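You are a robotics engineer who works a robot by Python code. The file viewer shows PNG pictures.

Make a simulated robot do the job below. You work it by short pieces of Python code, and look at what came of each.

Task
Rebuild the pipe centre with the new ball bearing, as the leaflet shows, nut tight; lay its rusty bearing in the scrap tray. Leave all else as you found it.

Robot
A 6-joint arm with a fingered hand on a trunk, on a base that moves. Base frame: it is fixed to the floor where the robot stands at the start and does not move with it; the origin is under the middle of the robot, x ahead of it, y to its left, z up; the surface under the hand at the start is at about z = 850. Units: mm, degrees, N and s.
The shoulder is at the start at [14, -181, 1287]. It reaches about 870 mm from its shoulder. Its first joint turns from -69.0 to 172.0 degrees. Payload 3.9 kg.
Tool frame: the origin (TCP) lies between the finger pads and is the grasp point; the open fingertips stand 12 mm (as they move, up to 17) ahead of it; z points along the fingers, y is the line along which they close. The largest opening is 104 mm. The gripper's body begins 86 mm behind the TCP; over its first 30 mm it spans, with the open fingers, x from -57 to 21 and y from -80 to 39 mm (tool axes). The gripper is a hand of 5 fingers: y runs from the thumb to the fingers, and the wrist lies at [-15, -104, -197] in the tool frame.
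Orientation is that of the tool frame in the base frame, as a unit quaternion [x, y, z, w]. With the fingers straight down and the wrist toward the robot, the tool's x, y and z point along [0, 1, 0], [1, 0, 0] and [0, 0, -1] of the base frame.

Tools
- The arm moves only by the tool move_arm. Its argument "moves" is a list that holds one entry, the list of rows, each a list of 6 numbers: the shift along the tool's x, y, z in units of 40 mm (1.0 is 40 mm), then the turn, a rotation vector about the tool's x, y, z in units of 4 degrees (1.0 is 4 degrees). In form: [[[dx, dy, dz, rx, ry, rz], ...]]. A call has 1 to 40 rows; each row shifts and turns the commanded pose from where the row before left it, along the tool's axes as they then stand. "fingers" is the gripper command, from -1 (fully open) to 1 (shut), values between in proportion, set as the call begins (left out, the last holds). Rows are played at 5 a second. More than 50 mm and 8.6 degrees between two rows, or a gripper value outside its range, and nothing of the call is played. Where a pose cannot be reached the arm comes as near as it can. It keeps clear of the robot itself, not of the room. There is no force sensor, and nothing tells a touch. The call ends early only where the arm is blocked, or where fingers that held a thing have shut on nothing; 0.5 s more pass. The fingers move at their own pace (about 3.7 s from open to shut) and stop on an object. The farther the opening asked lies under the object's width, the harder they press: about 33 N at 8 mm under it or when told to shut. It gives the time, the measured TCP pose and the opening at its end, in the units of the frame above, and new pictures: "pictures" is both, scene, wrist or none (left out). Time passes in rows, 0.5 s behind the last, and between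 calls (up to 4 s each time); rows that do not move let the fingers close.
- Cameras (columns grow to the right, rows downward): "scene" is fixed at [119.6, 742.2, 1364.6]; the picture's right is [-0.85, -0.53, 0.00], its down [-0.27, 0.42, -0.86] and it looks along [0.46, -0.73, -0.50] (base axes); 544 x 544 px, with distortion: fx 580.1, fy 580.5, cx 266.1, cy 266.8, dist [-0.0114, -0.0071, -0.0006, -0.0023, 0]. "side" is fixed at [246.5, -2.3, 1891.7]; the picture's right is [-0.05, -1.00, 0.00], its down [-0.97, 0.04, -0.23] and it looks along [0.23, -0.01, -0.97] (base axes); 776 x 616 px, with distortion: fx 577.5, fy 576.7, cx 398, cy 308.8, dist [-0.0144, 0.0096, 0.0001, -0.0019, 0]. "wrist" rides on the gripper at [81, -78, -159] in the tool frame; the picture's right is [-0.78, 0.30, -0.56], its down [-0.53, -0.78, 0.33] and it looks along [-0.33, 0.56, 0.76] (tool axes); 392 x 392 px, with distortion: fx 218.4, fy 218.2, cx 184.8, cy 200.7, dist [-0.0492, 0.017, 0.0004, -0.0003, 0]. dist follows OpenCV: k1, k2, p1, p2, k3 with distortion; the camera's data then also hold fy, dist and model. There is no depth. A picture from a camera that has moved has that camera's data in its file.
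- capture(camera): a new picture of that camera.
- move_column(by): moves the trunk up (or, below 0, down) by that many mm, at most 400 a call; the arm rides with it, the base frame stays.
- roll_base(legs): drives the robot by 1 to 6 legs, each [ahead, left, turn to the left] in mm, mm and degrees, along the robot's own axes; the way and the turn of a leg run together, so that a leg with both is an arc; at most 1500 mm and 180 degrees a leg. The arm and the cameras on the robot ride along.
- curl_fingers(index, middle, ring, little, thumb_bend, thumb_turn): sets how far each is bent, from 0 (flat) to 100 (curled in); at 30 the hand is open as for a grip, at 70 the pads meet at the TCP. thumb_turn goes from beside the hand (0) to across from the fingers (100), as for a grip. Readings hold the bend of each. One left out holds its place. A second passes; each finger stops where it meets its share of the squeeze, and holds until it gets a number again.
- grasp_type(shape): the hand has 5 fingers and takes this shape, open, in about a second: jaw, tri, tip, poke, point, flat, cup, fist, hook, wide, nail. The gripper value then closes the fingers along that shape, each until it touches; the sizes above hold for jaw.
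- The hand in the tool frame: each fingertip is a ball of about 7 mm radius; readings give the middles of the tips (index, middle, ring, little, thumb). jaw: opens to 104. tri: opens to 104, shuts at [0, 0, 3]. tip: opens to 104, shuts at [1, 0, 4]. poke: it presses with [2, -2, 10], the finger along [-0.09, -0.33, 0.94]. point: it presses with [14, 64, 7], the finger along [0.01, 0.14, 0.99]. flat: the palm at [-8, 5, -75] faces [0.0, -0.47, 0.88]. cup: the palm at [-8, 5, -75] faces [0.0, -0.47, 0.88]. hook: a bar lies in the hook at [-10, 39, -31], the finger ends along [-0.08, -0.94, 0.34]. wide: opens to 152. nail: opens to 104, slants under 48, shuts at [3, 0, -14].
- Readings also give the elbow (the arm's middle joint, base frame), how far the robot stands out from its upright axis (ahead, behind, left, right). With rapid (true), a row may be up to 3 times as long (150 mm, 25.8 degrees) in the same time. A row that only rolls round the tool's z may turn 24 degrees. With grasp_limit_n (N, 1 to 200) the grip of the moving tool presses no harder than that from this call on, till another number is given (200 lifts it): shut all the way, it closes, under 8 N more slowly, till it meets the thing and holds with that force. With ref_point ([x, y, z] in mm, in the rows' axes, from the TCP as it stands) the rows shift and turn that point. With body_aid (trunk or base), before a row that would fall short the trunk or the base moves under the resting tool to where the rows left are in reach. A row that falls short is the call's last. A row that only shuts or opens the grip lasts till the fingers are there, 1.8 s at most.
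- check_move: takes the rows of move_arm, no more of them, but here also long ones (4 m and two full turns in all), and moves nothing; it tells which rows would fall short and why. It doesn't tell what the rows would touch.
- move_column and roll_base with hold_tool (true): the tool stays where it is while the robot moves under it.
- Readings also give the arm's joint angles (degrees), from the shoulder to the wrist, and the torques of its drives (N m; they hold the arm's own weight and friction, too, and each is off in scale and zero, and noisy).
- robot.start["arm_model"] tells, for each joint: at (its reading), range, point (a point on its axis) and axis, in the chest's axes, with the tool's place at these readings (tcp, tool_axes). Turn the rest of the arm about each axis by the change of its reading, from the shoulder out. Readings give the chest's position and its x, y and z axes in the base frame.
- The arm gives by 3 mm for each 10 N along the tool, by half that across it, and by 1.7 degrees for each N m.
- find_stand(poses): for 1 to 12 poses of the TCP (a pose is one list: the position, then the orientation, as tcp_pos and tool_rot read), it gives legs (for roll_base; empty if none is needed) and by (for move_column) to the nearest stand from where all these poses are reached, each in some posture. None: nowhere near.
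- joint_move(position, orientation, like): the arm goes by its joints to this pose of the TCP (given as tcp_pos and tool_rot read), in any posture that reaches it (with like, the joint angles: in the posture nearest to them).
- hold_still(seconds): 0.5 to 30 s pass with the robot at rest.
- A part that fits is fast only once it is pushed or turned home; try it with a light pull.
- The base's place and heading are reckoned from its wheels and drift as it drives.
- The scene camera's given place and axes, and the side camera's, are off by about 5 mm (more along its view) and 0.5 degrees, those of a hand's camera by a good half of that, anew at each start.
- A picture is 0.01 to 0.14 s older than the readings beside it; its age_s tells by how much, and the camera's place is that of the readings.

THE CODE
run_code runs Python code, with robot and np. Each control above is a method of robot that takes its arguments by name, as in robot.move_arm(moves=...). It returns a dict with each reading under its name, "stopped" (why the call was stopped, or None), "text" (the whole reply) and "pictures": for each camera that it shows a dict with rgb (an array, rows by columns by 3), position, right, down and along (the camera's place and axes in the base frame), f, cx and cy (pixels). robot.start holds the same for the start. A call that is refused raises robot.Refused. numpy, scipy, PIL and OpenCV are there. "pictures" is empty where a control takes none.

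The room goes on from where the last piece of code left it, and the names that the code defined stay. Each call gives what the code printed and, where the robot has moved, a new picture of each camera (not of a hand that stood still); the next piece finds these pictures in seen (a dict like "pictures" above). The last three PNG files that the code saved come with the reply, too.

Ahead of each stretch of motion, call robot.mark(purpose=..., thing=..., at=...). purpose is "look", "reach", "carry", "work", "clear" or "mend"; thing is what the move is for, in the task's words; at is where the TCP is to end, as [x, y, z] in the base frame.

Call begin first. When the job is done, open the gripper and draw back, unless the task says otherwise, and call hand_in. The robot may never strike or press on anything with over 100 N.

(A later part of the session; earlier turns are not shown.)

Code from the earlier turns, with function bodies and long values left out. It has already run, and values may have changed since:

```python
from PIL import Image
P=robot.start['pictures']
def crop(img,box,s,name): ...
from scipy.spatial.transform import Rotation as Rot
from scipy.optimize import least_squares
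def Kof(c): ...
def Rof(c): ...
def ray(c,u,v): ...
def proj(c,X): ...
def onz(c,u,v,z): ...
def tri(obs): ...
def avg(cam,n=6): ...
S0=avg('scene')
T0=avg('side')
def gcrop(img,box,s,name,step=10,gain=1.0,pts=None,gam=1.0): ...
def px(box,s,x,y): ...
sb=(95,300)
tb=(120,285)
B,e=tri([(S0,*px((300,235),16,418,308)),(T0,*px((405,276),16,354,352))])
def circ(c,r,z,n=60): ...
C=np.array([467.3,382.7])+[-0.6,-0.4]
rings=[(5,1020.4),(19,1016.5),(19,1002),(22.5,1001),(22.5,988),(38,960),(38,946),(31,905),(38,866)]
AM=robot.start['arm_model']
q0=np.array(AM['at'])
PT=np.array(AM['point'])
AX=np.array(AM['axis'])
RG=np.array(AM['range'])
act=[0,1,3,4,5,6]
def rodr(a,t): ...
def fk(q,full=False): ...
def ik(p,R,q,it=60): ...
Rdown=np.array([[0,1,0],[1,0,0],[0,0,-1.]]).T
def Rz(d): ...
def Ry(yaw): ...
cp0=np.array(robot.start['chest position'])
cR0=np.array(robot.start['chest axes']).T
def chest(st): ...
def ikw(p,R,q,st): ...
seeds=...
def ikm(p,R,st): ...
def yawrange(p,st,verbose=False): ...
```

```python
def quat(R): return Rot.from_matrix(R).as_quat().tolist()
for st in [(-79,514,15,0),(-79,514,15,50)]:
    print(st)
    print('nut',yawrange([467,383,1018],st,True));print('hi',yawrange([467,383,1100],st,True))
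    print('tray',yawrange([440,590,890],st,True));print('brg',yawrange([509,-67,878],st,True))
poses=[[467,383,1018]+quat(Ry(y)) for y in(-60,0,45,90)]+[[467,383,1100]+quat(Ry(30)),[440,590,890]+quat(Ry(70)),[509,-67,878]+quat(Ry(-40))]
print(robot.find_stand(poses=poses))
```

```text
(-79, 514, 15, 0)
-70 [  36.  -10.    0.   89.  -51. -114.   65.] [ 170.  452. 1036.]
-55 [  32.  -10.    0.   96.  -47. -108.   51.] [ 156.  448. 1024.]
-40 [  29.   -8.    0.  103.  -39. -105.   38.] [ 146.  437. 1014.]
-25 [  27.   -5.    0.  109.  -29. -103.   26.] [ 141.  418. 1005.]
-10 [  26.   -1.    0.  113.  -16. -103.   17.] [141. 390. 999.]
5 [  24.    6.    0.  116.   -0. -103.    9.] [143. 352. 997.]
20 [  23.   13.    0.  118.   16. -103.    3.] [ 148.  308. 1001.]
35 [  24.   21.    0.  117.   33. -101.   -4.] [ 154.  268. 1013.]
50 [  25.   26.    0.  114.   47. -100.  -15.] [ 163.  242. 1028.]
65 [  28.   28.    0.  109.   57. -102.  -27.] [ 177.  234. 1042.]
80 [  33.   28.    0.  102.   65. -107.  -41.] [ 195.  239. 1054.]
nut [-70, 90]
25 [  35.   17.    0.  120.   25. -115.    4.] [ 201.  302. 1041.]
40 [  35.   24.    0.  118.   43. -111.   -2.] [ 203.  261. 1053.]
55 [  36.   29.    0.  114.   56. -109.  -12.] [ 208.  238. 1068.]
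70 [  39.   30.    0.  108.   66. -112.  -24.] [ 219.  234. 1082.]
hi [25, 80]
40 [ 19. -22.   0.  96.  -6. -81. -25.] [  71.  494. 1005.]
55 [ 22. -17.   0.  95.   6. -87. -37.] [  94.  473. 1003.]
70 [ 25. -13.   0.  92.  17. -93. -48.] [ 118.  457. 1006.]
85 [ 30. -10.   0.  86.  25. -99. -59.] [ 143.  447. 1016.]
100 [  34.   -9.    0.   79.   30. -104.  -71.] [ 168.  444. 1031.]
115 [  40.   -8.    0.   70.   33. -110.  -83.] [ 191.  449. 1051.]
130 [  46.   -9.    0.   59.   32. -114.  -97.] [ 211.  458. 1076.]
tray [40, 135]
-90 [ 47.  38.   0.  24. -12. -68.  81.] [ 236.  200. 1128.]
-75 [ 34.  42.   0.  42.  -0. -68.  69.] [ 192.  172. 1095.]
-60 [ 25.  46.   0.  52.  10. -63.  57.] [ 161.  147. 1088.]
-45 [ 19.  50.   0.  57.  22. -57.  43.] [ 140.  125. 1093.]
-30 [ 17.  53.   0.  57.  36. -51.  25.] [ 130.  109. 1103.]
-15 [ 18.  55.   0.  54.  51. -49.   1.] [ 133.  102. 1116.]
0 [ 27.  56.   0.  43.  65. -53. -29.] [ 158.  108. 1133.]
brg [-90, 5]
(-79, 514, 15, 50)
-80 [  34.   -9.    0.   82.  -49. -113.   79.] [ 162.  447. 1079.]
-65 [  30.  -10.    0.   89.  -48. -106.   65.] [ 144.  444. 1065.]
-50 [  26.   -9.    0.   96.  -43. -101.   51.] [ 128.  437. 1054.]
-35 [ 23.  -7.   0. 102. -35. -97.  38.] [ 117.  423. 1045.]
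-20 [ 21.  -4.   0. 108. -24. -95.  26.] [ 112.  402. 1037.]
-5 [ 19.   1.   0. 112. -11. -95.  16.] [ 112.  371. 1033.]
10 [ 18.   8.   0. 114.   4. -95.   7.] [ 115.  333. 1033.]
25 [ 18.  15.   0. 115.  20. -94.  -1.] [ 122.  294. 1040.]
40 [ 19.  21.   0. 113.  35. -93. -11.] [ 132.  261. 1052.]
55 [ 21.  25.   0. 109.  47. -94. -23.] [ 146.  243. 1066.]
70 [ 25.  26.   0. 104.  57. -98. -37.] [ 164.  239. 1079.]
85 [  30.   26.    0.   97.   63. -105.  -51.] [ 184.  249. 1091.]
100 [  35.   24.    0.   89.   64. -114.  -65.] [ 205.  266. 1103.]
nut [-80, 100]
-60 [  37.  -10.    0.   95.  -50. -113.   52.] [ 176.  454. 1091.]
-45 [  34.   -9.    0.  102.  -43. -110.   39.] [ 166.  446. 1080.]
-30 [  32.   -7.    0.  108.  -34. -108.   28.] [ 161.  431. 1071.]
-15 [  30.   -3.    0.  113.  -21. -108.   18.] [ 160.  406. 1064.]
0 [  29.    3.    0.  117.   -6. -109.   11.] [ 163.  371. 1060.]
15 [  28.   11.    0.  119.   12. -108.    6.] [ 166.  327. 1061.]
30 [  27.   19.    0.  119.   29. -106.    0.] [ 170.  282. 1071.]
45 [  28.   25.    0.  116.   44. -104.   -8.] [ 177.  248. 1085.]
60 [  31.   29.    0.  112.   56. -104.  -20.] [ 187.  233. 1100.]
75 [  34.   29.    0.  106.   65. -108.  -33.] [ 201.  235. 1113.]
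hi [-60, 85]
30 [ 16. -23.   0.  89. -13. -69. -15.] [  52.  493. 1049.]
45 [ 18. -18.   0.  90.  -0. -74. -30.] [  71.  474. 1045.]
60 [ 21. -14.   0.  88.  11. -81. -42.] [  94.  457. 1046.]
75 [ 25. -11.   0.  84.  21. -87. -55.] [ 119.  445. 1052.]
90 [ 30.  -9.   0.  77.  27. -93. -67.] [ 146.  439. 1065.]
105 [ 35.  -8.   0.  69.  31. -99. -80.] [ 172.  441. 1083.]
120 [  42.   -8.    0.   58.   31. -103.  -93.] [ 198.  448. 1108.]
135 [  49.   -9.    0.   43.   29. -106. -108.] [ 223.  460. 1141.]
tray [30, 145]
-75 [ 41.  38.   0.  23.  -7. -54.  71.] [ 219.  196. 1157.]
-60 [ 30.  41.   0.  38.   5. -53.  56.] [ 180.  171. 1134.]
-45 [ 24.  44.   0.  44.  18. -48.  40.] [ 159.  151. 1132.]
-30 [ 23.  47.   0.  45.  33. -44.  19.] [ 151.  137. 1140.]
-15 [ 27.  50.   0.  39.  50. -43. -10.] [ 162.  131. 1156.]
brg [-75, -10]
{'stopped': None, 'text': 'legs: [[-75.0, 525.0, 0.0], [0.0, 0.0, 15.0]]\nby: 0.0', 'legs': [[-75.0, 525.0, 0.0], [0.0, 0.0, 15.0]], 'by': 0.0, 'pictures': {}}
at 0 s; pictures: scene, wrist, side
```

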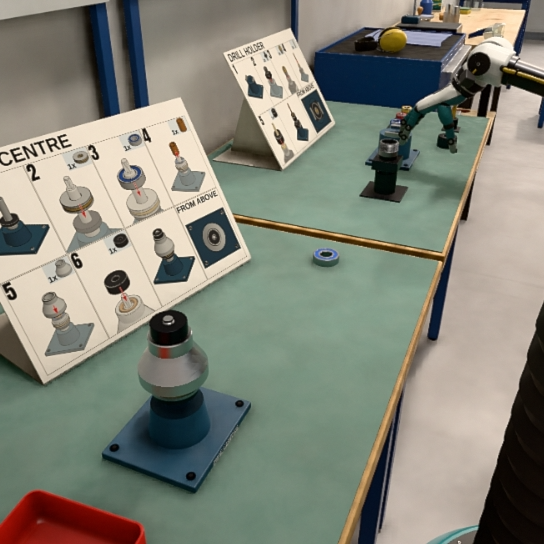

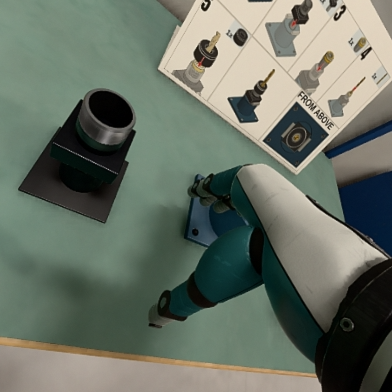

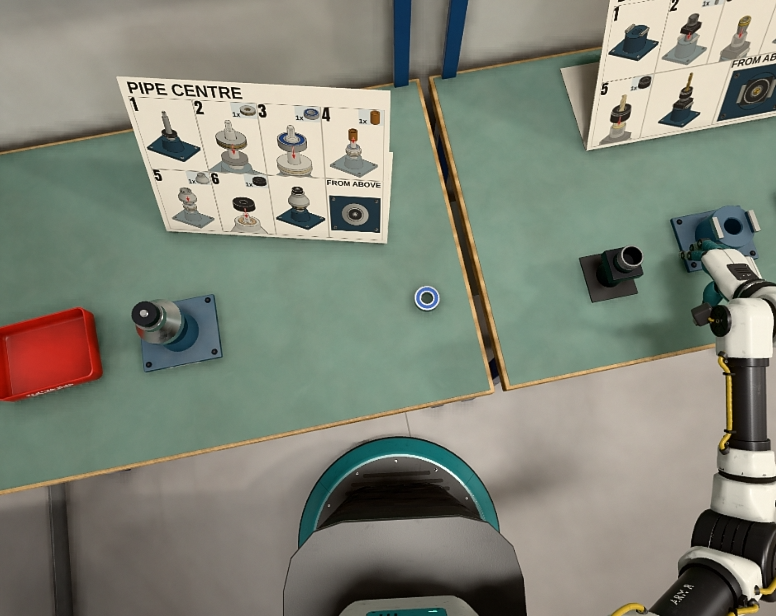

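```python
from scipy.spatial.transform import Slerp
class G: pass
g=G(); g.last=robot.start; g.log=[]
def meas(r=None):
    r=r or g.last; return np.array(r['tcp_pos'],float),Rot.from_quat(r['tool_rot']).as_matrix()
g.p,g.R=meas()
def yawof(R): return np.degrees(np.arctan2(R[1,1],R[0,1]))
def tiltof(R): return np.degrees(R[:2,2])
def rows_from(poses,p=None,R=None):
    p=g.p if p is None else p;R=g.R if R is None else R;rows=[]
    for pn,Rn in poses:
        rows.append(np.r_[R.T@(pn-p)/40,np.degrees(Rot.from_matrix(R.T@Rn).as_rotvec())/4].tolist());p,R=pn,Rn
    return rows
def path(wps,v=36,w=7.5,blend=25,acc=9,vend=None):
    # wps: list of (pos,R[,vmax]); rounded corners, eased speed; returns one pose per row
    Ps=[g.p]+[np.array(a[0],float) for a in wps];Rs=[g.R]+[a[1] for a in wps];Vs=[a[2] if len(a)>2 else v for a in wps]
    pp=[];qq=[];vv=[]
    for i in range(len(wps)):
        ang=np.degrees(Rot.from_matrix(Rs[i].T@Rs[i+1]).magnitude());L=max(np.linalg.norm(Ps[i+1]-Ps[i]),ang*v/w);n=max(2,int(L*2))
        t=np.arange(n)/n;pp.append(Ps[i]+np.outer(t,Ps[i+1]-Ps[i]));qq.append(Slerp([0,1],Rot.from_matrix([Rs[i],Rs[i+1]]))(t).as_quat());vv+= [Vs[i]]*n
    pp=np.vstack(pp+[Ps[-1]]);qq=np.vstack(qq+[Rot.from_matrix(Rs[-1]).as_quat()]);vv=np.array(vv+[vv[-1]],float)
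    for i in range(1,len(qq)):
        if qq[i]@qq[i-1]<0:qq[i]*=-1
    N=len(pp);X=np.c_[pp,qq];Y=X.copy();cs=np.vstack([np.zeros(7),np.cumsum(X,0)])
    for i in range(N):
        h=min(int(blend*2),i,N-1-i);Y[i]=(cs[i+h+1]-cs[i-h])/(2*h+1)
    pp=Y[:,:3];rr=Rot.from_quat(Y[:,3:])
    ds=np.maximum(np.linalg.norm(np.diff(pp,axis=0),axis=1),np.degrees((rr[:-1].inv()*rr[1:]).magnitude())*v/w)+1e-9
    sp=vv.copy();sp[0]=0.5;sp[-1]=0.5
    for i in range(1,N):sp[i]=min(sp[i],np.sqrt(sp[i-1]**2+2*acc*ds[i-1]))
    for i in range(N-2,-1,-1):sp[i]=min(sp[i],np.sqrt(sp[i+1]**2+2*acc*ds[i]))
    T=np.r_[0,np.cumsum(2*ds/(sp[:-1]+sp[1:]))];n=max(1,int(np.ceil(T[-1])));ts=np.minimum(np.arange(1,n+1)/n*T[-1],T[-1])
    sl=Slerp(T,rr);return [(np.array([np.interp(t,T,pp[:,k]) for k in range(3)]),sl(t).as_matrix()) for t in ts]
def show(r=None):
    r=r or g.last;p,R=meas(r)
    print('t',r['clock'],'stop',r['stopped'],'p',p,'yaw %.1f'%yawof(R),'tilt',tiltof(R),'err',p-g.p,'dyaw %.1f'%(yawof(R)-yawof(g.R)),'w',r['grip_width'])
    print('  tips',r['fingertips'],'bend',r['bend']);print('  q',r['joint angles'],'tq',r['joint torques'],'trunk',r['trunk travel left (down, up)'])
def play(poses,quiet=False,**kw):
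    for i in range(0,len(poses),40):
        ch=poses[i:i+40];r=robot.move_arm(moves=[rows_from(ch)],**kw);g.last=r;g.p,g.R=ch[-1];g.log.append((g.p,g.R,r))
        if r['stopped']: print(r['text']);break
    if not quiet: show()
    return r
def go(wps,v=36,w=7.5,blend=25,acc=9,**kw): return play(path(wps,v,w,blend,acc),**kw)
def chk(wps,**k):
    ps=path(wps,**k);ps=ps if len(ps)<=40 else ps[len(ps)%2-1 if len(ps)%2 else 1::2]
    print(len(ps),robot.check_move(moves=[rows_from(ps)])['text'])
def fing(w): return float(np.clip(1-2*w/104,-1,1))
def still(n=1,**kw): return play([(g.p,g.R)]*n,**kw)
print('black part top',tri([(S0,389,142),(T0,629.5,256.5)]))
chk([([495,-524,1010],Ry(0)),([478,-300,1040],Ry(-65))])
```

```text
black part top (array([ 537.04, -403.39,  978.02]), [array([-0.65, -0.17]), array([0.29, 0.79])])
15 every row is in reach
fingertips at the last pose, as now bent (base frame): [[508.0, -349.0, 1038.0], [493.0, -357.0, 1037.0], [477.0, -364.0, 1041.0], [463.0, -369.0, 1060.0], [453.0, -246.0, 1039.0]]
at 0 s; pictures: scene, wrist, side
```

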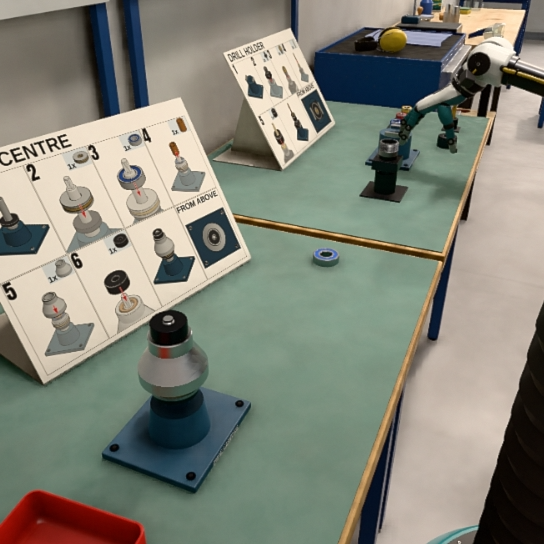

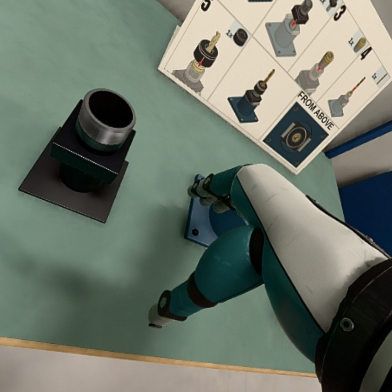

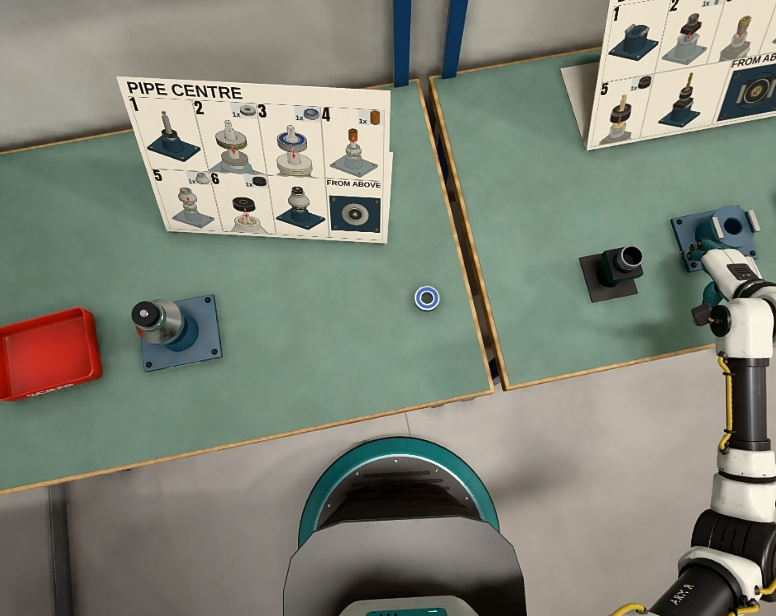

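```python
robot.mark(purpose='reach',thing='nut of the pipe centre',at=[465,325,1075])
g.last=robot.move_column(by=45); g.p,g.R=meas(); show()
g.last=robot.grasp_type(shape='tri'); show()
go([([495,-524,1055],Ry(0)),([478,-330,1075],Ry(-70))],fingers=fing(66))
```

```text
t 1.2 stop None p [ 495.1 -525.7  981.5] yaw 0.0 tilt [-0.16  0.16] err [0. 0. 0.] dyaw 0.0 w 103.5
  tips [[6.1, 57.3, 3.1], [-11.1, 59.2, 4.4], [-27.3, 58.8, 0.1], [-42.9, 57.2, -18.7], [0.0, -58.6, 2.1]] bend [30.0, 30.0, 30.0, 30.0, 30.0, 97.0]
  q [15.4, 50.3, 0.0, 86.2, 51.5, -65.9, -3.2] tq [12.1, 12.07, -1.41, 4.99, -0.72, 0.71, -0.08] trunk [-435.0, 22.0]
t 2.1 stop None p [ 495.1 -524.8  983.5] yaw 0.0 tilt [-0.08  0.08] err [0.  0.9 2. ] dyaw -0.0 w 102.1
  tips [[9.2, 58.2, 3.1], [-9.3, 58.6, 3.2], [-25.6, -7.8, -50.5], [-37.7, -9.3, -55.9], [0.0, -58.6, 2.1]] bend [31.0, 30.0, 92.0, 92.0, 30.0, 97.0]
  q [15.3, 50.4, 0.0, 86.5, 51.5, -66.0, -3.0] tq [10.95, 12.13, -1.29, 4.96, -0.91, 0.83, -0.09] trunk [-435.0, 22.0]
t 6.2 stop None p [ 477.5 -328.1 1078.8] yaw -70.1 tilt [ 0.13 -0.09] err [-0.5  1.9  3.8] dyaw -0.1 w 65.7
  tips [[8.8, 40.3, 3.9], [-9.6, 39.7, 3.6], [-25.5, -7.1, -55.1], [-35.4, -8.2, -62.4], [0.0, -41.1, 2.9]] bend [45.0, 45.0, 95.0, 96.0, 45.0, 99.0]
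  q [31.6, 0.4, 0.0, 101.2, -37.7, -112.7, 48.8] tq [15.68, 0.03, -1.38, 5.16, -1.14, 0.46, -0.16] trunk [-435.0, 22.0]
at 6 s; pictures: scene, wrist, side
```

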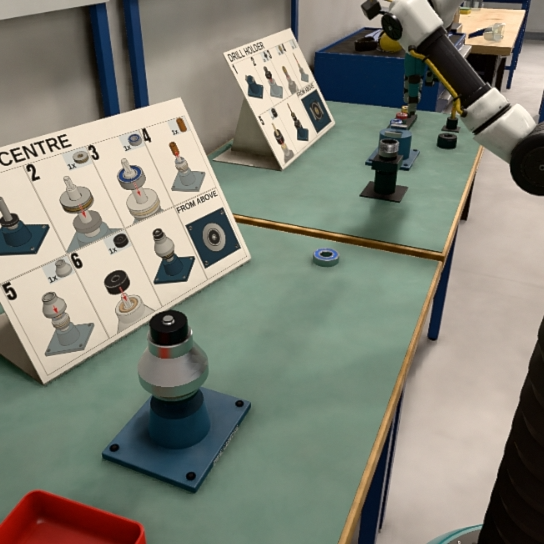

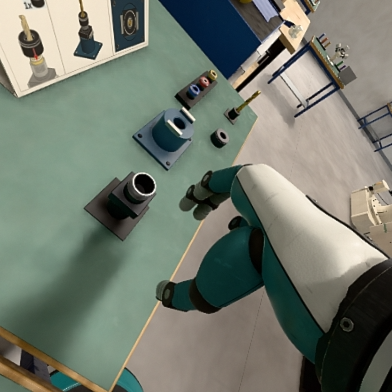

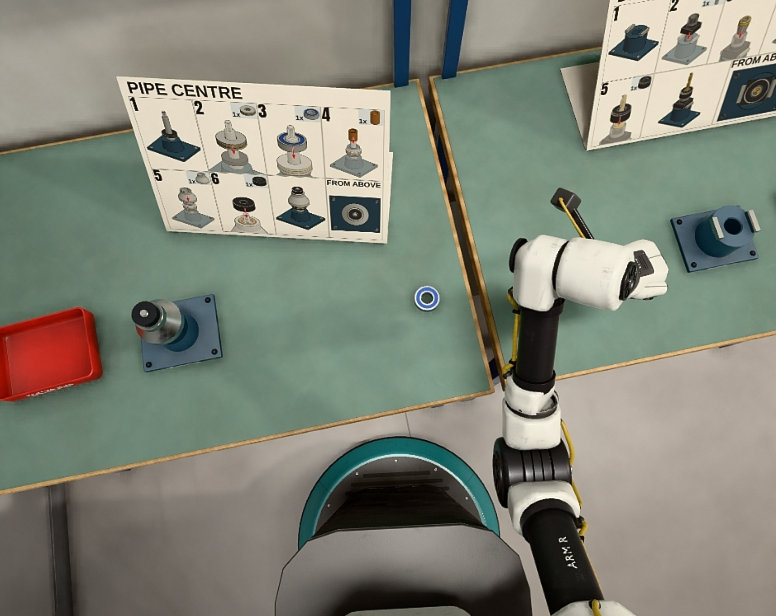

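```python
S1=avg('scene',3);T1=avg('side',3);W1=avg('wrist',3);R1=g.last
g.last=robot.roll_base(legs=[[-82,520,0],[0,0,15]]); print(g.last['text']); g.p,g.R=meas(); show()
print({k:v for k,v in g.last['pictures']['scene'].items() if k!='rgb'})
```

```text
clock: 10.4
tcp_pos: [470.9, 320.7, 1078.5]
tool_rot: [0.954, 0.301, 0.001, 0.002]
grip_width: 65.7
shape: tri
bend: [45.0, 45.0, 95.0, 96.0, 45.0, 99.0]
fingertips: [[8.8, 40.3, 3.9], [-9.6, 39.7, 3.6], [-25.5, -7.1, -55.1], [-35.4, -8.2, -62.4], [0.0, -41.1, 2.9]]
joint angles: [31.6, 0.5, 0.0, 101.2, -37.7, -112.8, 48.7]
joint torques: [14.55, 1.08, -1.42, 5.29, -1.02, 0.45, -0.13]
elbow: [171.6, 387.5, 1065.0]
trunk travel left (down, up): [-434.0, 23.0]
robot x, y, heading: [-77.6, 511.6, 15.4]
stands out: [516.0, 299.0, 286.0, 400.0]
chest position: [-102.3, 502.6, 1332.3]
chest axes: [[0.9648, 0.263, -0.0035], [-0.263, 0.9648, 0.002], [0.0039, -0.001, 1.0]]
t 10.4 stop None p [ 470.9  320.7 1078.5] yaw -55.0 tilt [ 0.18 -0.18] err [0. 0. 0.] dyaw 0.0 w 65.7
  tips [[8.8, 40.3, 3.9], [-9.6, 39.7, 3.6], [-25.5, -7.1, -55.1], [-35.4, -8.2, -62.4], [0.0, -41.1, 2.9]] bend [45.0, 45.0, 95.0, 96.0, 45.0, 99.0]
  q [31.6, 0.5, 0.0, 101.2, -37.7, -112.8, 48.7] tq [14.55, 1.08, -1.42, 5.29, -1.02, 0.45, -0.13] trunk [-434.0, 23.0]
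{'position': array([ 119.6,  742.2, 1364.6]), 'right': array([-0.85, -0.53,  0.  ]), 'down': array([-0.27,  0.42, -0.86]), 'along': array([ 0.46, -0.73, -0.5 ]), 'f': 580.1, 'cx': 266.1, 'cy': 266.8, 'fy': 580.5, 'dist': array([-0.01, -0.01, -0.  , -0.  ,  0.  ]), 'model': 'radial', 'age_s': 0.042}
at 10 s; pictures: scene, wrist, side
```

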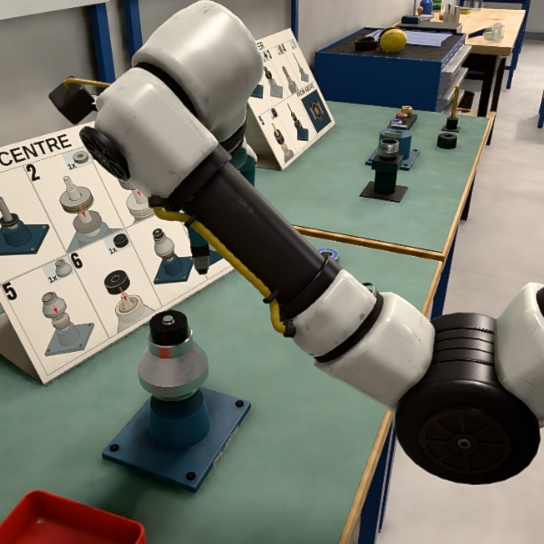

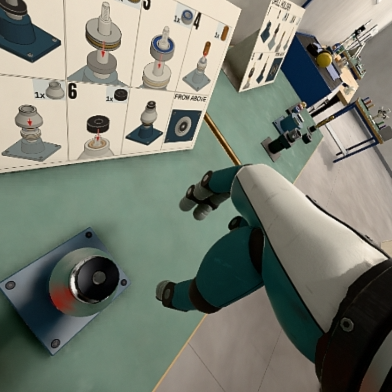

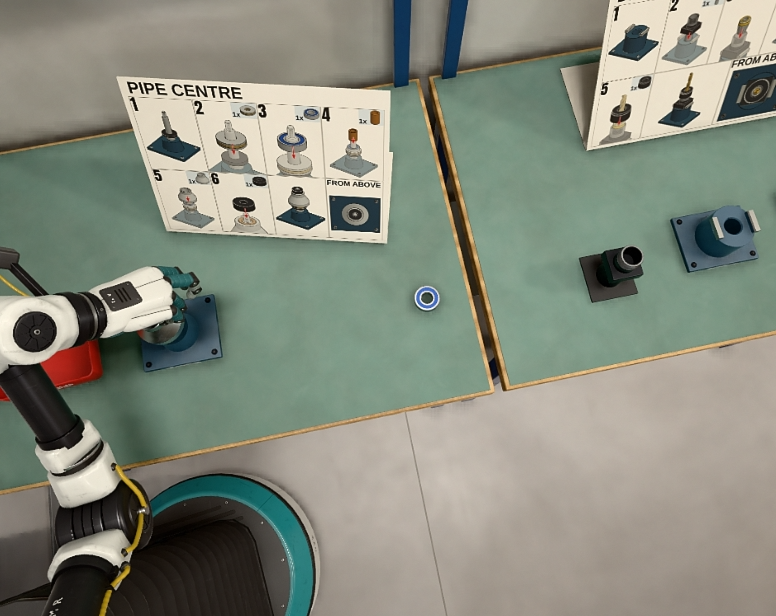

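```python
S2=avg('scene',4);T2=avg('side',4);W2=avg('wrist',6);R2=g.last
print({k:v for k,v in W2.items() if k!='rgb'})
p,R=meas();tips=(R@np.array(g.last['fingertips']).T).T+p
gcrop(W2['rgb'],(0,215,150,365),7,'a.png',gam=.7,pts=[proj(W2,[[467.3,382.7,1020.4],[427.9,317.8,871.2],[410,433.6,870.9]])])
gcrop(S2['rgb'],(170,225,240,295),12,'b.png',gam=.7,pts=[proj(S2,tips)])
gcrop(W2['rgb'],(0,0,260,200),5,'c.png',step=20,pts=[proj(W2,[[622.6,.44,861.1],[769.3,-15.5,1121.5]])])
```

```text
{'position': array([ 492.3,  432. , 1235. ]), 'right': array([-0.47, -0.69,  0.56]), 'down': array([-0.88,  0.33, -0.34]), 'along': array([ 0.05, -0.65, -0.76]), 'f': 218.4, 'cx': 184.8, 'cy': 200.7, 'fy': 218.2, 'dist': array([-0.05,  0.02,  0.  , -0.  ,  0.  ]), 'model': 'radial', 'age_s': 0.047}
at 10 s; pictures: a.png, b.png, c.png
```

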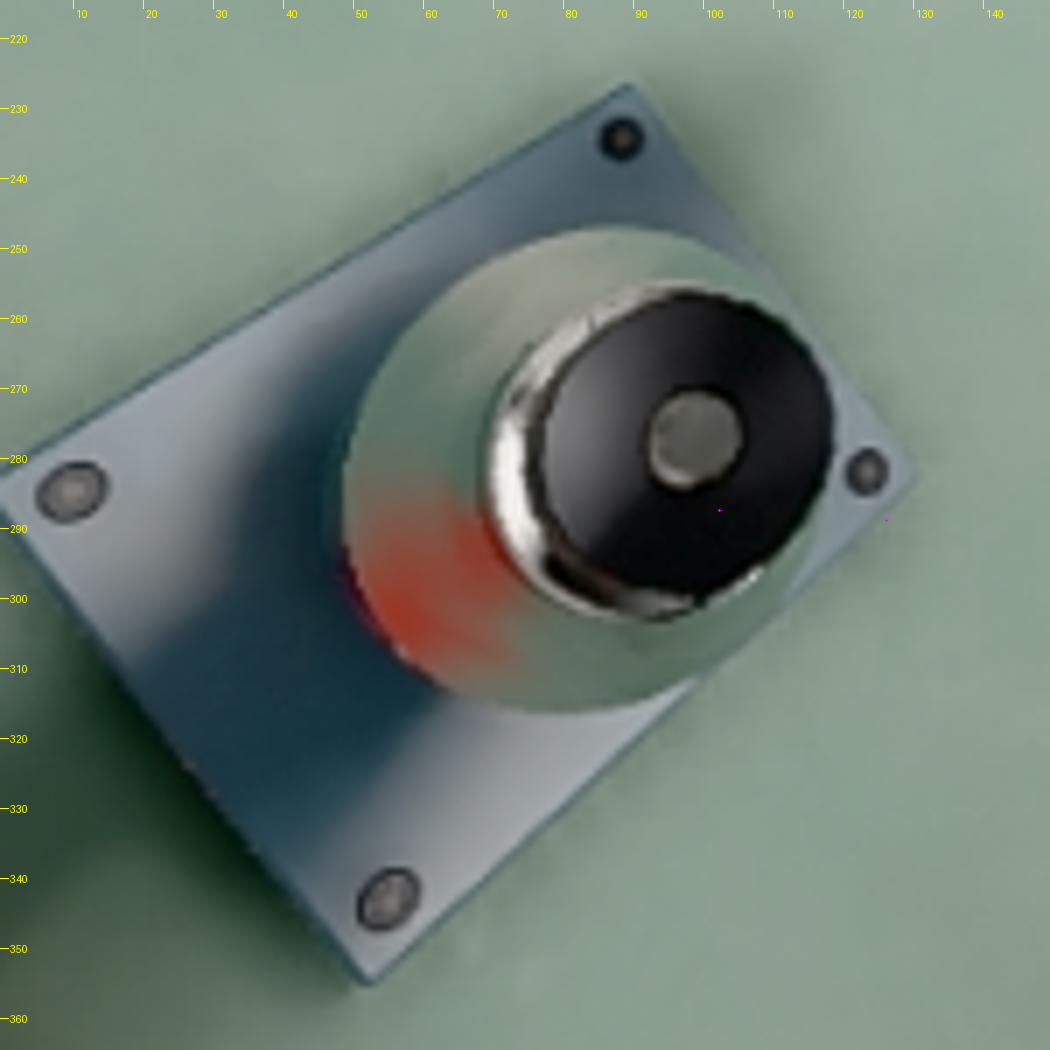

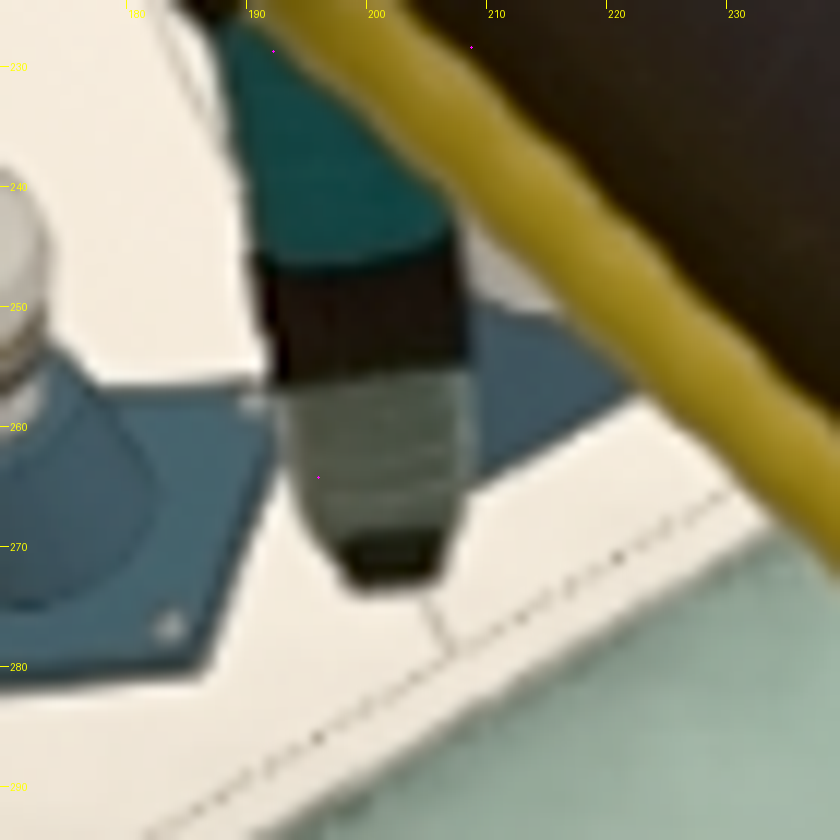

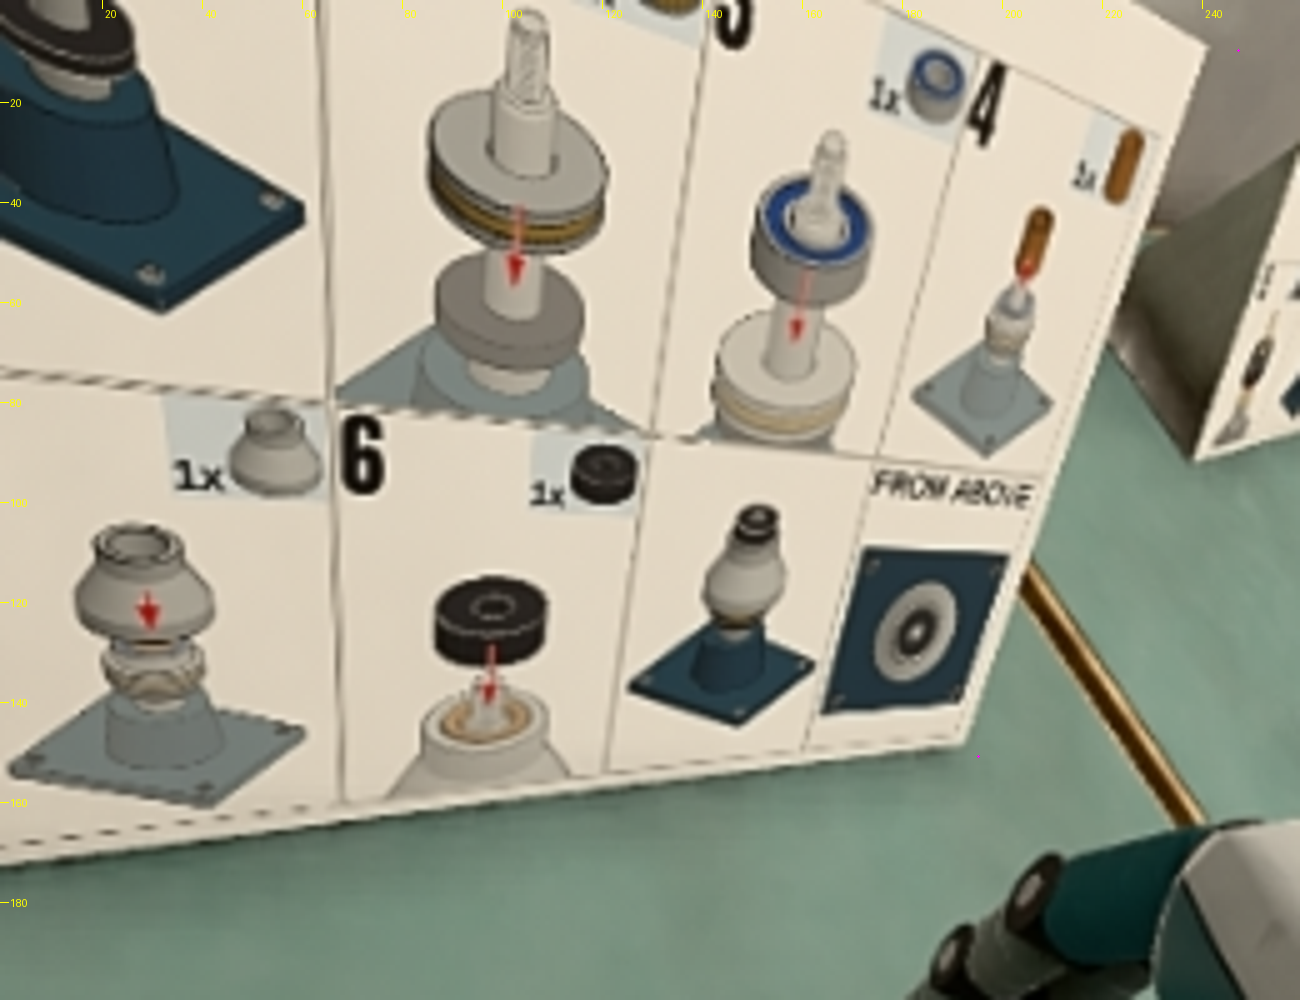

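```python
def wmount(W,r):
    p,R=meas(r); return R.T@(W['position']-p), Rof(W)@R
for W,r in((P['wrist'],robot.start),(W1,R1),(W2,R2)):
    a,b=wmount(W,r);print(a,np.round(b,4).tolist())
views={'S':S0,'T':T0,'W2':W2}
wb=(0,215)
obs=[('top','S',px(sb,6,438,108)),('top','T',px(tb,9,210,254)),('top','W2',px(wb,7,697,436)),
('FR','S',px(sb,6,867,620)),('FR','T',px(tb,9,849,600)),('FR','W2',px(wb,7,868,471)),
('FL','S',px(sb,6,575,1054)),('FL','T',px(tb,9,259,716)),('FL','W2',px(wb,7,389,899)),
('BL','S',px(sb,6,116,885)),('BL','W2',px(wb,7,72,491)),
('BR','T',px(tb,9,789,134)),('BR','W2',px(wb,7,622,138)),
('brg','S',px((300,235),16,418,308)),('brg','T',px((405,276),16,354,352)),
('ltr','S',(181,97.5)),('ltr','T',(390,91)),('ltr','W2',px((0,0),5,1209,46)),
('lbr','S',(250.5,259)),('lbr','T',(387,242.5)),('lbr','W2',px((0,0),5,964,740)),
('lbl','S',(43.5,383)),('lbl','T',(166.5,230.5)),('tc','S',(442,261)),('tc','T',(493.5,391))]
known=[(tips[4],'S',(201.2,265.5),2.0)]
def adj(c,x,odo=None):
    c=dict(c);R=Rof(c);pos=np.array(c['position'],float)+R.T@x[:3];R=Rot.from_rotvec(np.radians(x[3:6])).as_matrix()@R
    if odo is not None:
        Z=Rz(odo[2]);o=np.array([-78,512,0.]);pos=Z@(pos-o)+o+[odo[0],odo[1],0];R=R@Z.T
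    c['position']=pos;c['right'],c['down'],c['along']=R;return c
def camA(c,kind,x=None):
    x=g.x if x is None else x
    return adj(c,x[0:6],x[18:21]) if kind=='S' else adj(c,x[6:12],x[18:21]) if kind=='T' else adj(c,x[12:18])
def bundle(extra=None,verbose=True):
    names=sorted({o[0] for o in obs});X0=[tri([(views[v],*uv) for n,v,uv in obs if n==k])[0] for k in names]
    def res(x):
        C={k:camA(c,k[0],x) for k,c in views.items()};X=dict(zip(names,x[21:].reshape(-1,3)));r=[]
        for n,v,uv in obs:r+=list((proj(C[v],X[n])[0]-uv)/(0.35 if n[0] not in 'l' and n!='tc' else .8))
        for Xk,v,uv,s in known:r+=list((proj(C[v],Xk)[0]-uv)/s)
        r+=list(x[:21]/np.array([3.5,3.5,7,.35,.35,.35]*2+[2,2,3,.25,.25,.25]+[10,10,.7]))
        sc=np.array([X[k] for k in('FR','FL','BL','BR')]);r+=list((sc[:,2]-sc[:,2].mean())/.2)+list((sc[:,:2].mean(0)-X['top'][:2])/.3)
        r+=[(X['tc'][2]-X['lbr'][2])/2,(X['tc'][2]-X['lbl'][2])/2]
        if extra:r+=list(extra(X,C))
        return np.array(r)
    s=least_squares(res,np.r_[np.zeros(21),np.ravel(X0)]);g.x=s.x[:21];g.X=dict(zip(names,s.x[21:].reshape(-1,3)))
    sd=np.sqrt(np.diag(np.linalg.inv(s.jac.T@s.jac)))
    if verbose:
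        print('cost',s.cost,'n',len(s.fun)-len(s.x));print(g.x[:18].reshape(3,6),g.x[18:])
        for k,e in zip(names,sd[21:].reshape(-1,3)):print(k,g.X[k],e)
    return s
s=bundle()
```

```text
[  80.92  -76.92 -156.98] [[-0.7756, 0.2956, -0.5577], [-0.5355, -0.7759, 0.3335], [-0.3341, 0.5573, 0.7601]]
[  82.56  -77.34 -158.15] [[-0.7768, 0.2945, -0.5566], [-0.5336, -0.7771, 0.3336], [-0.3343, 0.5562, 0.7608]]
[  81.51  -78.17 -156.79] [[-0.7756, 0.2976, -0.5566], [-0.536, -0.7762, 0.3319], [-0.3333, 0.5558, 0.7616]]
cost 5.383793632144905 n 30
[[ 0.2   1.79  3.76  0.01  0.12 -0.01]
 [ 0.28 -0.81  1.86  0.04 -0.28 -0.03]
 [ 1.47 -0.76 -2.34  0.08 -0.05  0.04]] [ 5.49 -2.88  0.28]
BL [514.51 445.21 864.21] [1.95 2.12 3.25]
BR [533.7  329.19 864.21] [2.01 2.25 3.25]
FL [418.44 429.52 864.21] [1.8  2.12 3.25]
FR [437.22 313.41 864.26] [1.84 2.27 3.24]
brg [520.25 -72.4  867.2 ] [2.93 4.08 3.66]
lbl [675.13 412.7  856.05] [3.02 2.51 3.78]
lbr [634.58  -4.27 854.66] [3.16 4.   3.88]
ltr [ 781.52  -18.42 1116.04] [3.64 4.04 2.64]
tc [ 345.15 -183.05  854.47] [3.43 4.93 3.78]
top [ 475.99  379.37 1015.15] [1.78 2.09 2.3 ]
at 10 s; pictures: none, as the robot has not moved
```

```python
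AXS=np.array([476.0,379.4])
def at(xy,z): return np.array([xy[0],xy[1],z],float)
chk([(at(AXS,1032),Ry(-70)),(at(AXS,1008),Ry(-75)),(at(AXS,1008),Ry(10)),(at(AXS,1008),Ry(95))],blend=0)
robot.mark(purpose='reach',thing='nut',at=[476,379.4,1008])
go([(at(AXS+[0,-8],1062),Ry(-62)),(at(AXS,1030),Ry(-70))],blend=15)
def snap(n=4): return avg('scene',n),avg('side',n),avg('wrist',n),g.last
def tipsw(r=None):
    r=r or g.last;p,R=meas(r);return (R@np.array(r['fingertips']).T).T+p
S3,T3,W3,R3=snap()
print(wmount(W3,R3)[0])
gcrop(W3['rgb'],(80,170,230,320),7,'a.png',gam=.7,pts=[proj(camA(W3,'W'),[g.X[k] for k in('top','FL','FR','BL','BR')]),proj(camA(W3,'W'),tipsw())])
gcrop(S3['rgb'],(125,260,215,360),10,'b.png',gam=.7,pts=[proj(camA(S3,'S'),tipsw())])
gcrop(T3['rgb'],(90,270,190,360),10,'c.png',gam=.7,pts=[proj(camA(T3,'T'),tipsw())])
```

```text
30 every row is in reach
fingertips at the last pose, as now bent (base frame): [[463.0, 419.0, 1004.0], [481.0, 420.0, 1004.0], [501.0, 375.0, 1063.0], [512.0, 375.0, 1070.0], [479.0, 339.0, 1005.0]]
t 12.1 stop None p [ 476.1  377.8 1030.2] yaw -69.7 tilt [-0.23 -0.04] err [ 0.1 -1.6  0.2] dyaw 0.3 w 65.7
  tips [[8.8, 40.3, 3.9], [-9.6, 39.7, 3.6], [-25.5, -7.1, -55.1], [-35.4, -8.2, -62.4], [0.0, -41.1, 2.9]] bend [45.0, 45.0, 95.0, 96.0, 45.0, 99.0]
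  q [32.8, -9.1, 0.0, 86.2, -48.7, -110.4, 68.4] tq [16.73, -1.62, -1.45, 5.37, -1.34, 0.23, -0.1] trunk [-434.0, 23.0]
[  82.14  -79.55 -159.57]
at 12 s; pictures: scene, wrist, side, a.png, b.png, c.png
```

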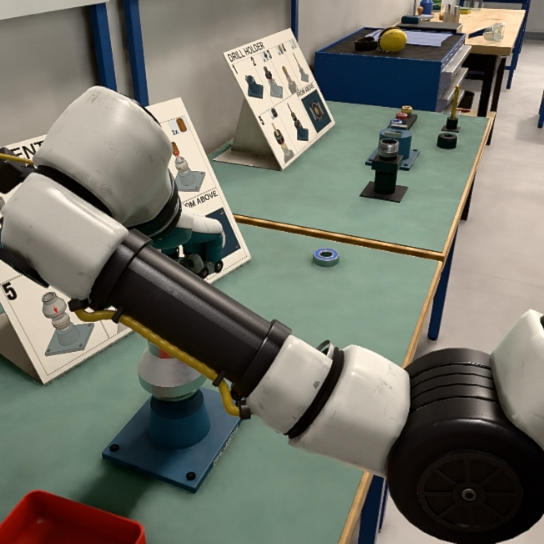

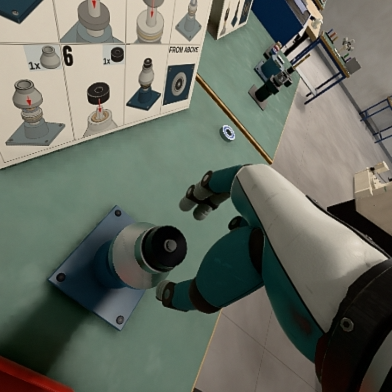

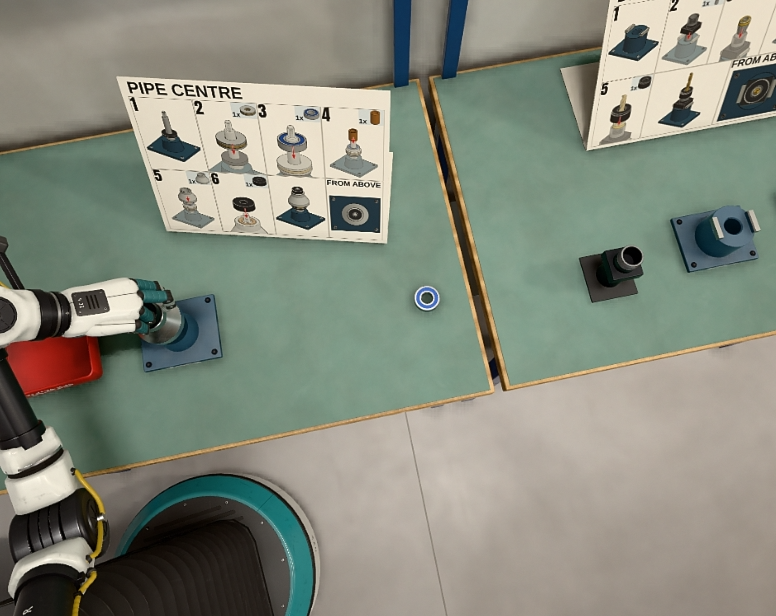

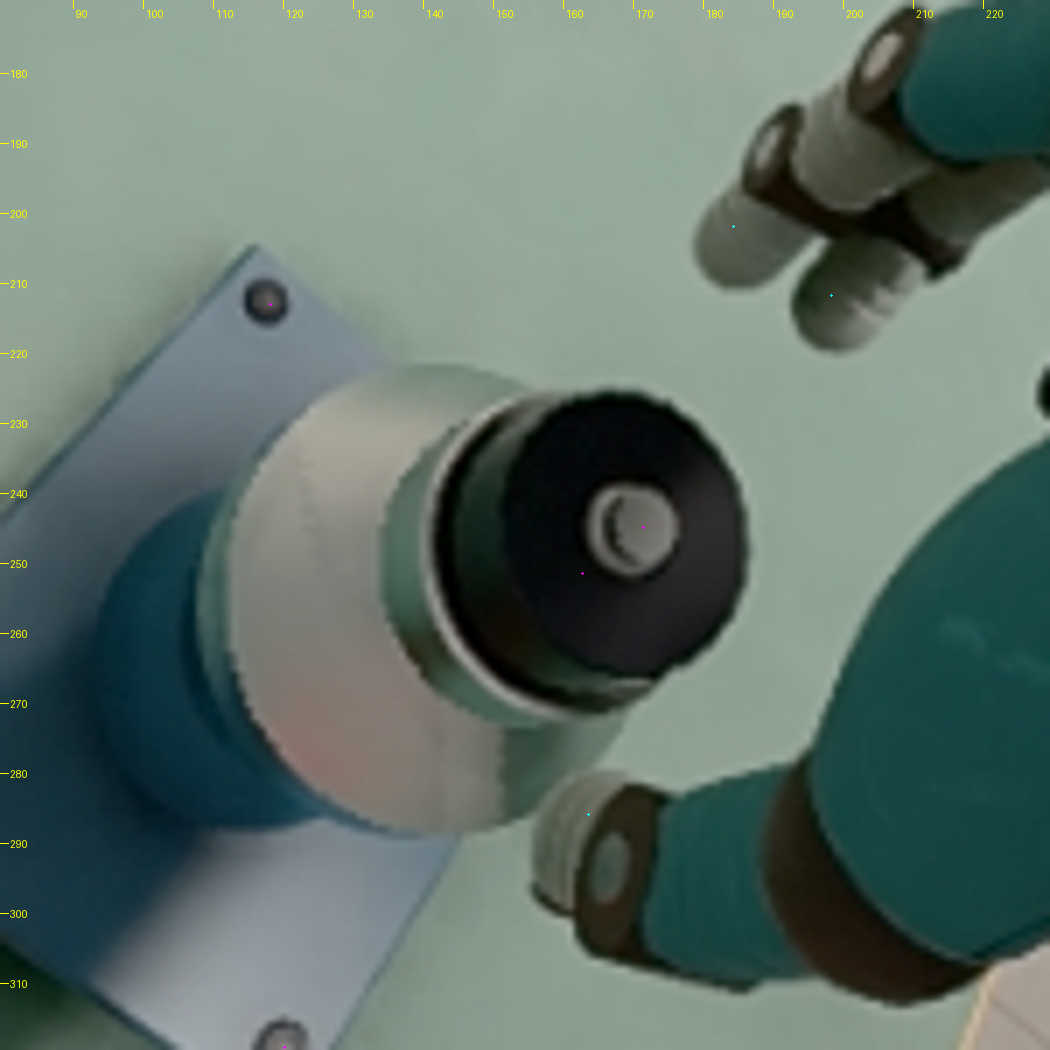

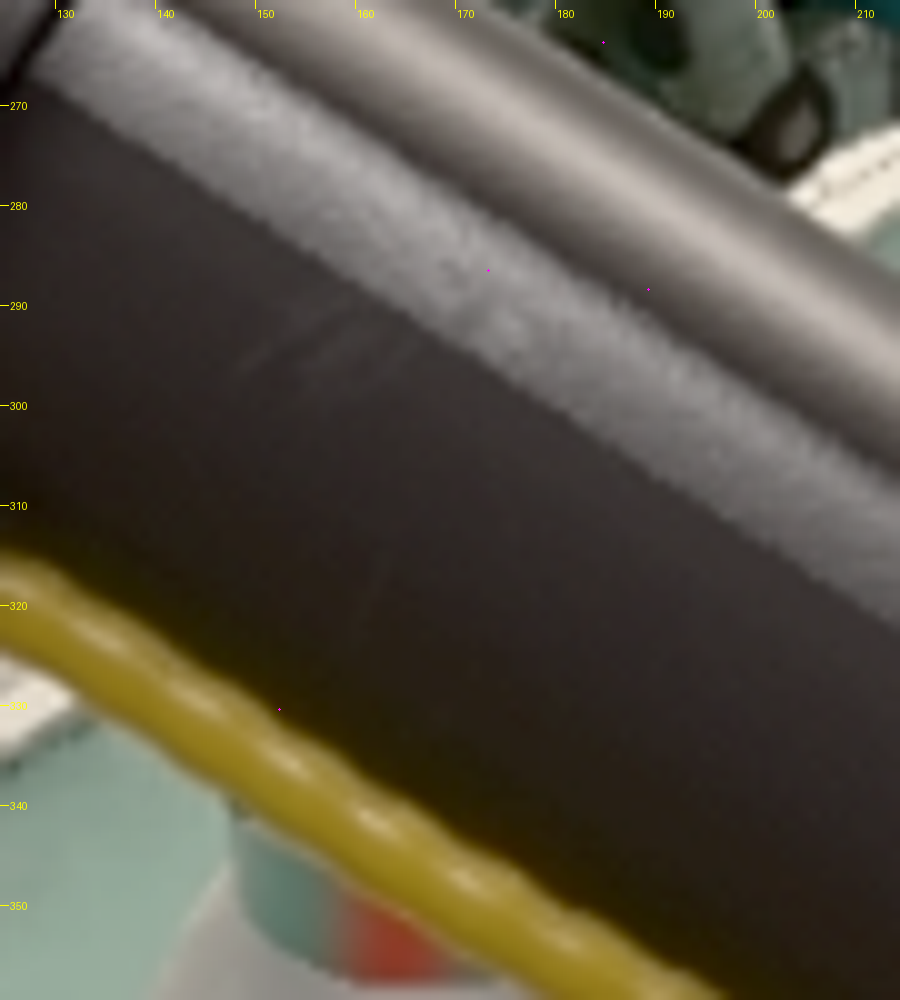

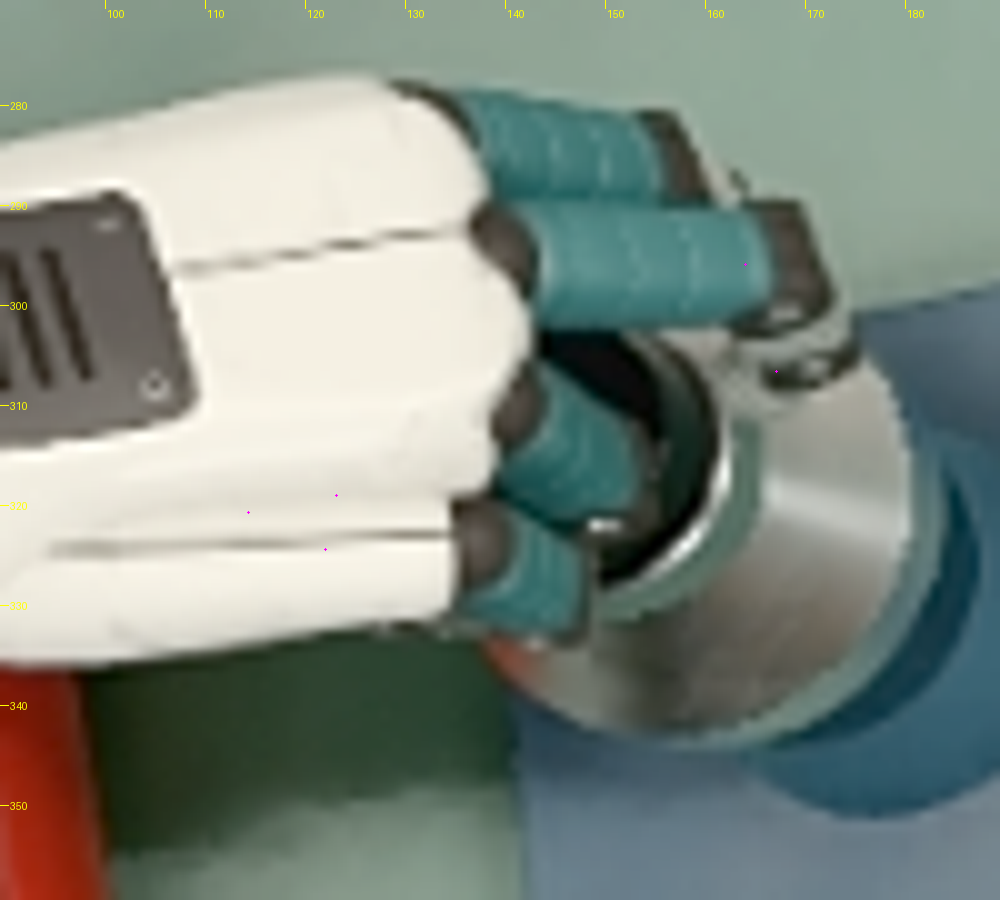

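```python
def gcrop(img,box,s,name,step=10,gain=1.0,pts=None,gam=1.0,rad=2):
    from PIL import ImageDraw
    a=np.clip(255*((img.astype(float)/255)**gam)*gain,0,255).astype(np.uint8)
    im=Image.fromarray(a).crop(box); im=im.resize((int(im.width*s),int(im.height*s)),Image.BICUBIC)
    d=ImageDraw.Draw(im)
    if step:
        for u in range((box[0]//step+1)*step,box[2],step):
            x=(u-box[0]+.5)*s; d.line([x,0,x,8],fill=(255,255,0)); d.text((x+2,8),str(u),fill=(255,255,0))
        for v in range((box[1]//step+1)*step,box[3],step):
            y=(v-box[1]+.5)*s; d.line([0,y,8,y],fill=(255,255,0)); d.text((10,y-5),str(v),fill=(255,255,0))
    if pts is not None:
        cols=[(255,0,255),(0,255,255),(255,255,0),(0,255,0),(255,128,0)]
        for i,pp in enumerate(pts):
            for p in np.atleast_2d(pp):
                x=(p[0]-box[0]+.5)*s;y=(p[1]-box[1]+.5)*s; d.ellipse([x-rad,y-rad,x+rad,y+rad],fill=cols[i%5])
    im.save(name); return im
cw=camA(W3,'W')
for k in g.X: print(k,proj(cw,g.X[k]))
gcrop(W3['rgb'],(40,190,190,340),7,'a.png',gam=.7,pts=[proj(cw,[g.X[k] for k in('top','FL','BL','BR')]),proj(cw,circ(AXS,19,1011)),proj(cw,circ(AXS,22.5,994.5)),proj(cw,circ(AXS,38,954.5))])
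gcrop(W3['rgb'],(170,85,250,155),12,'b.png',gam=.9,pts=[proj(cw,[g.X[k] for k in('brg','lbr')])])
```

```text
BL [[ 61.59 277.03]]
BR [[118.11 213.06]]
FL [[120.21 319.18]]
FR [[162.75 251.37]]
brg [[229.2  132.57]]
lbl [[ -0.06 169.33]]
lbr [[187.82 108.3 ]]
ltr [[227.81 -69.61]]
tc [[272.58 166.99]]
top [[171.42 244.87]]
at 12 s; pictures: a.png, b.png
```

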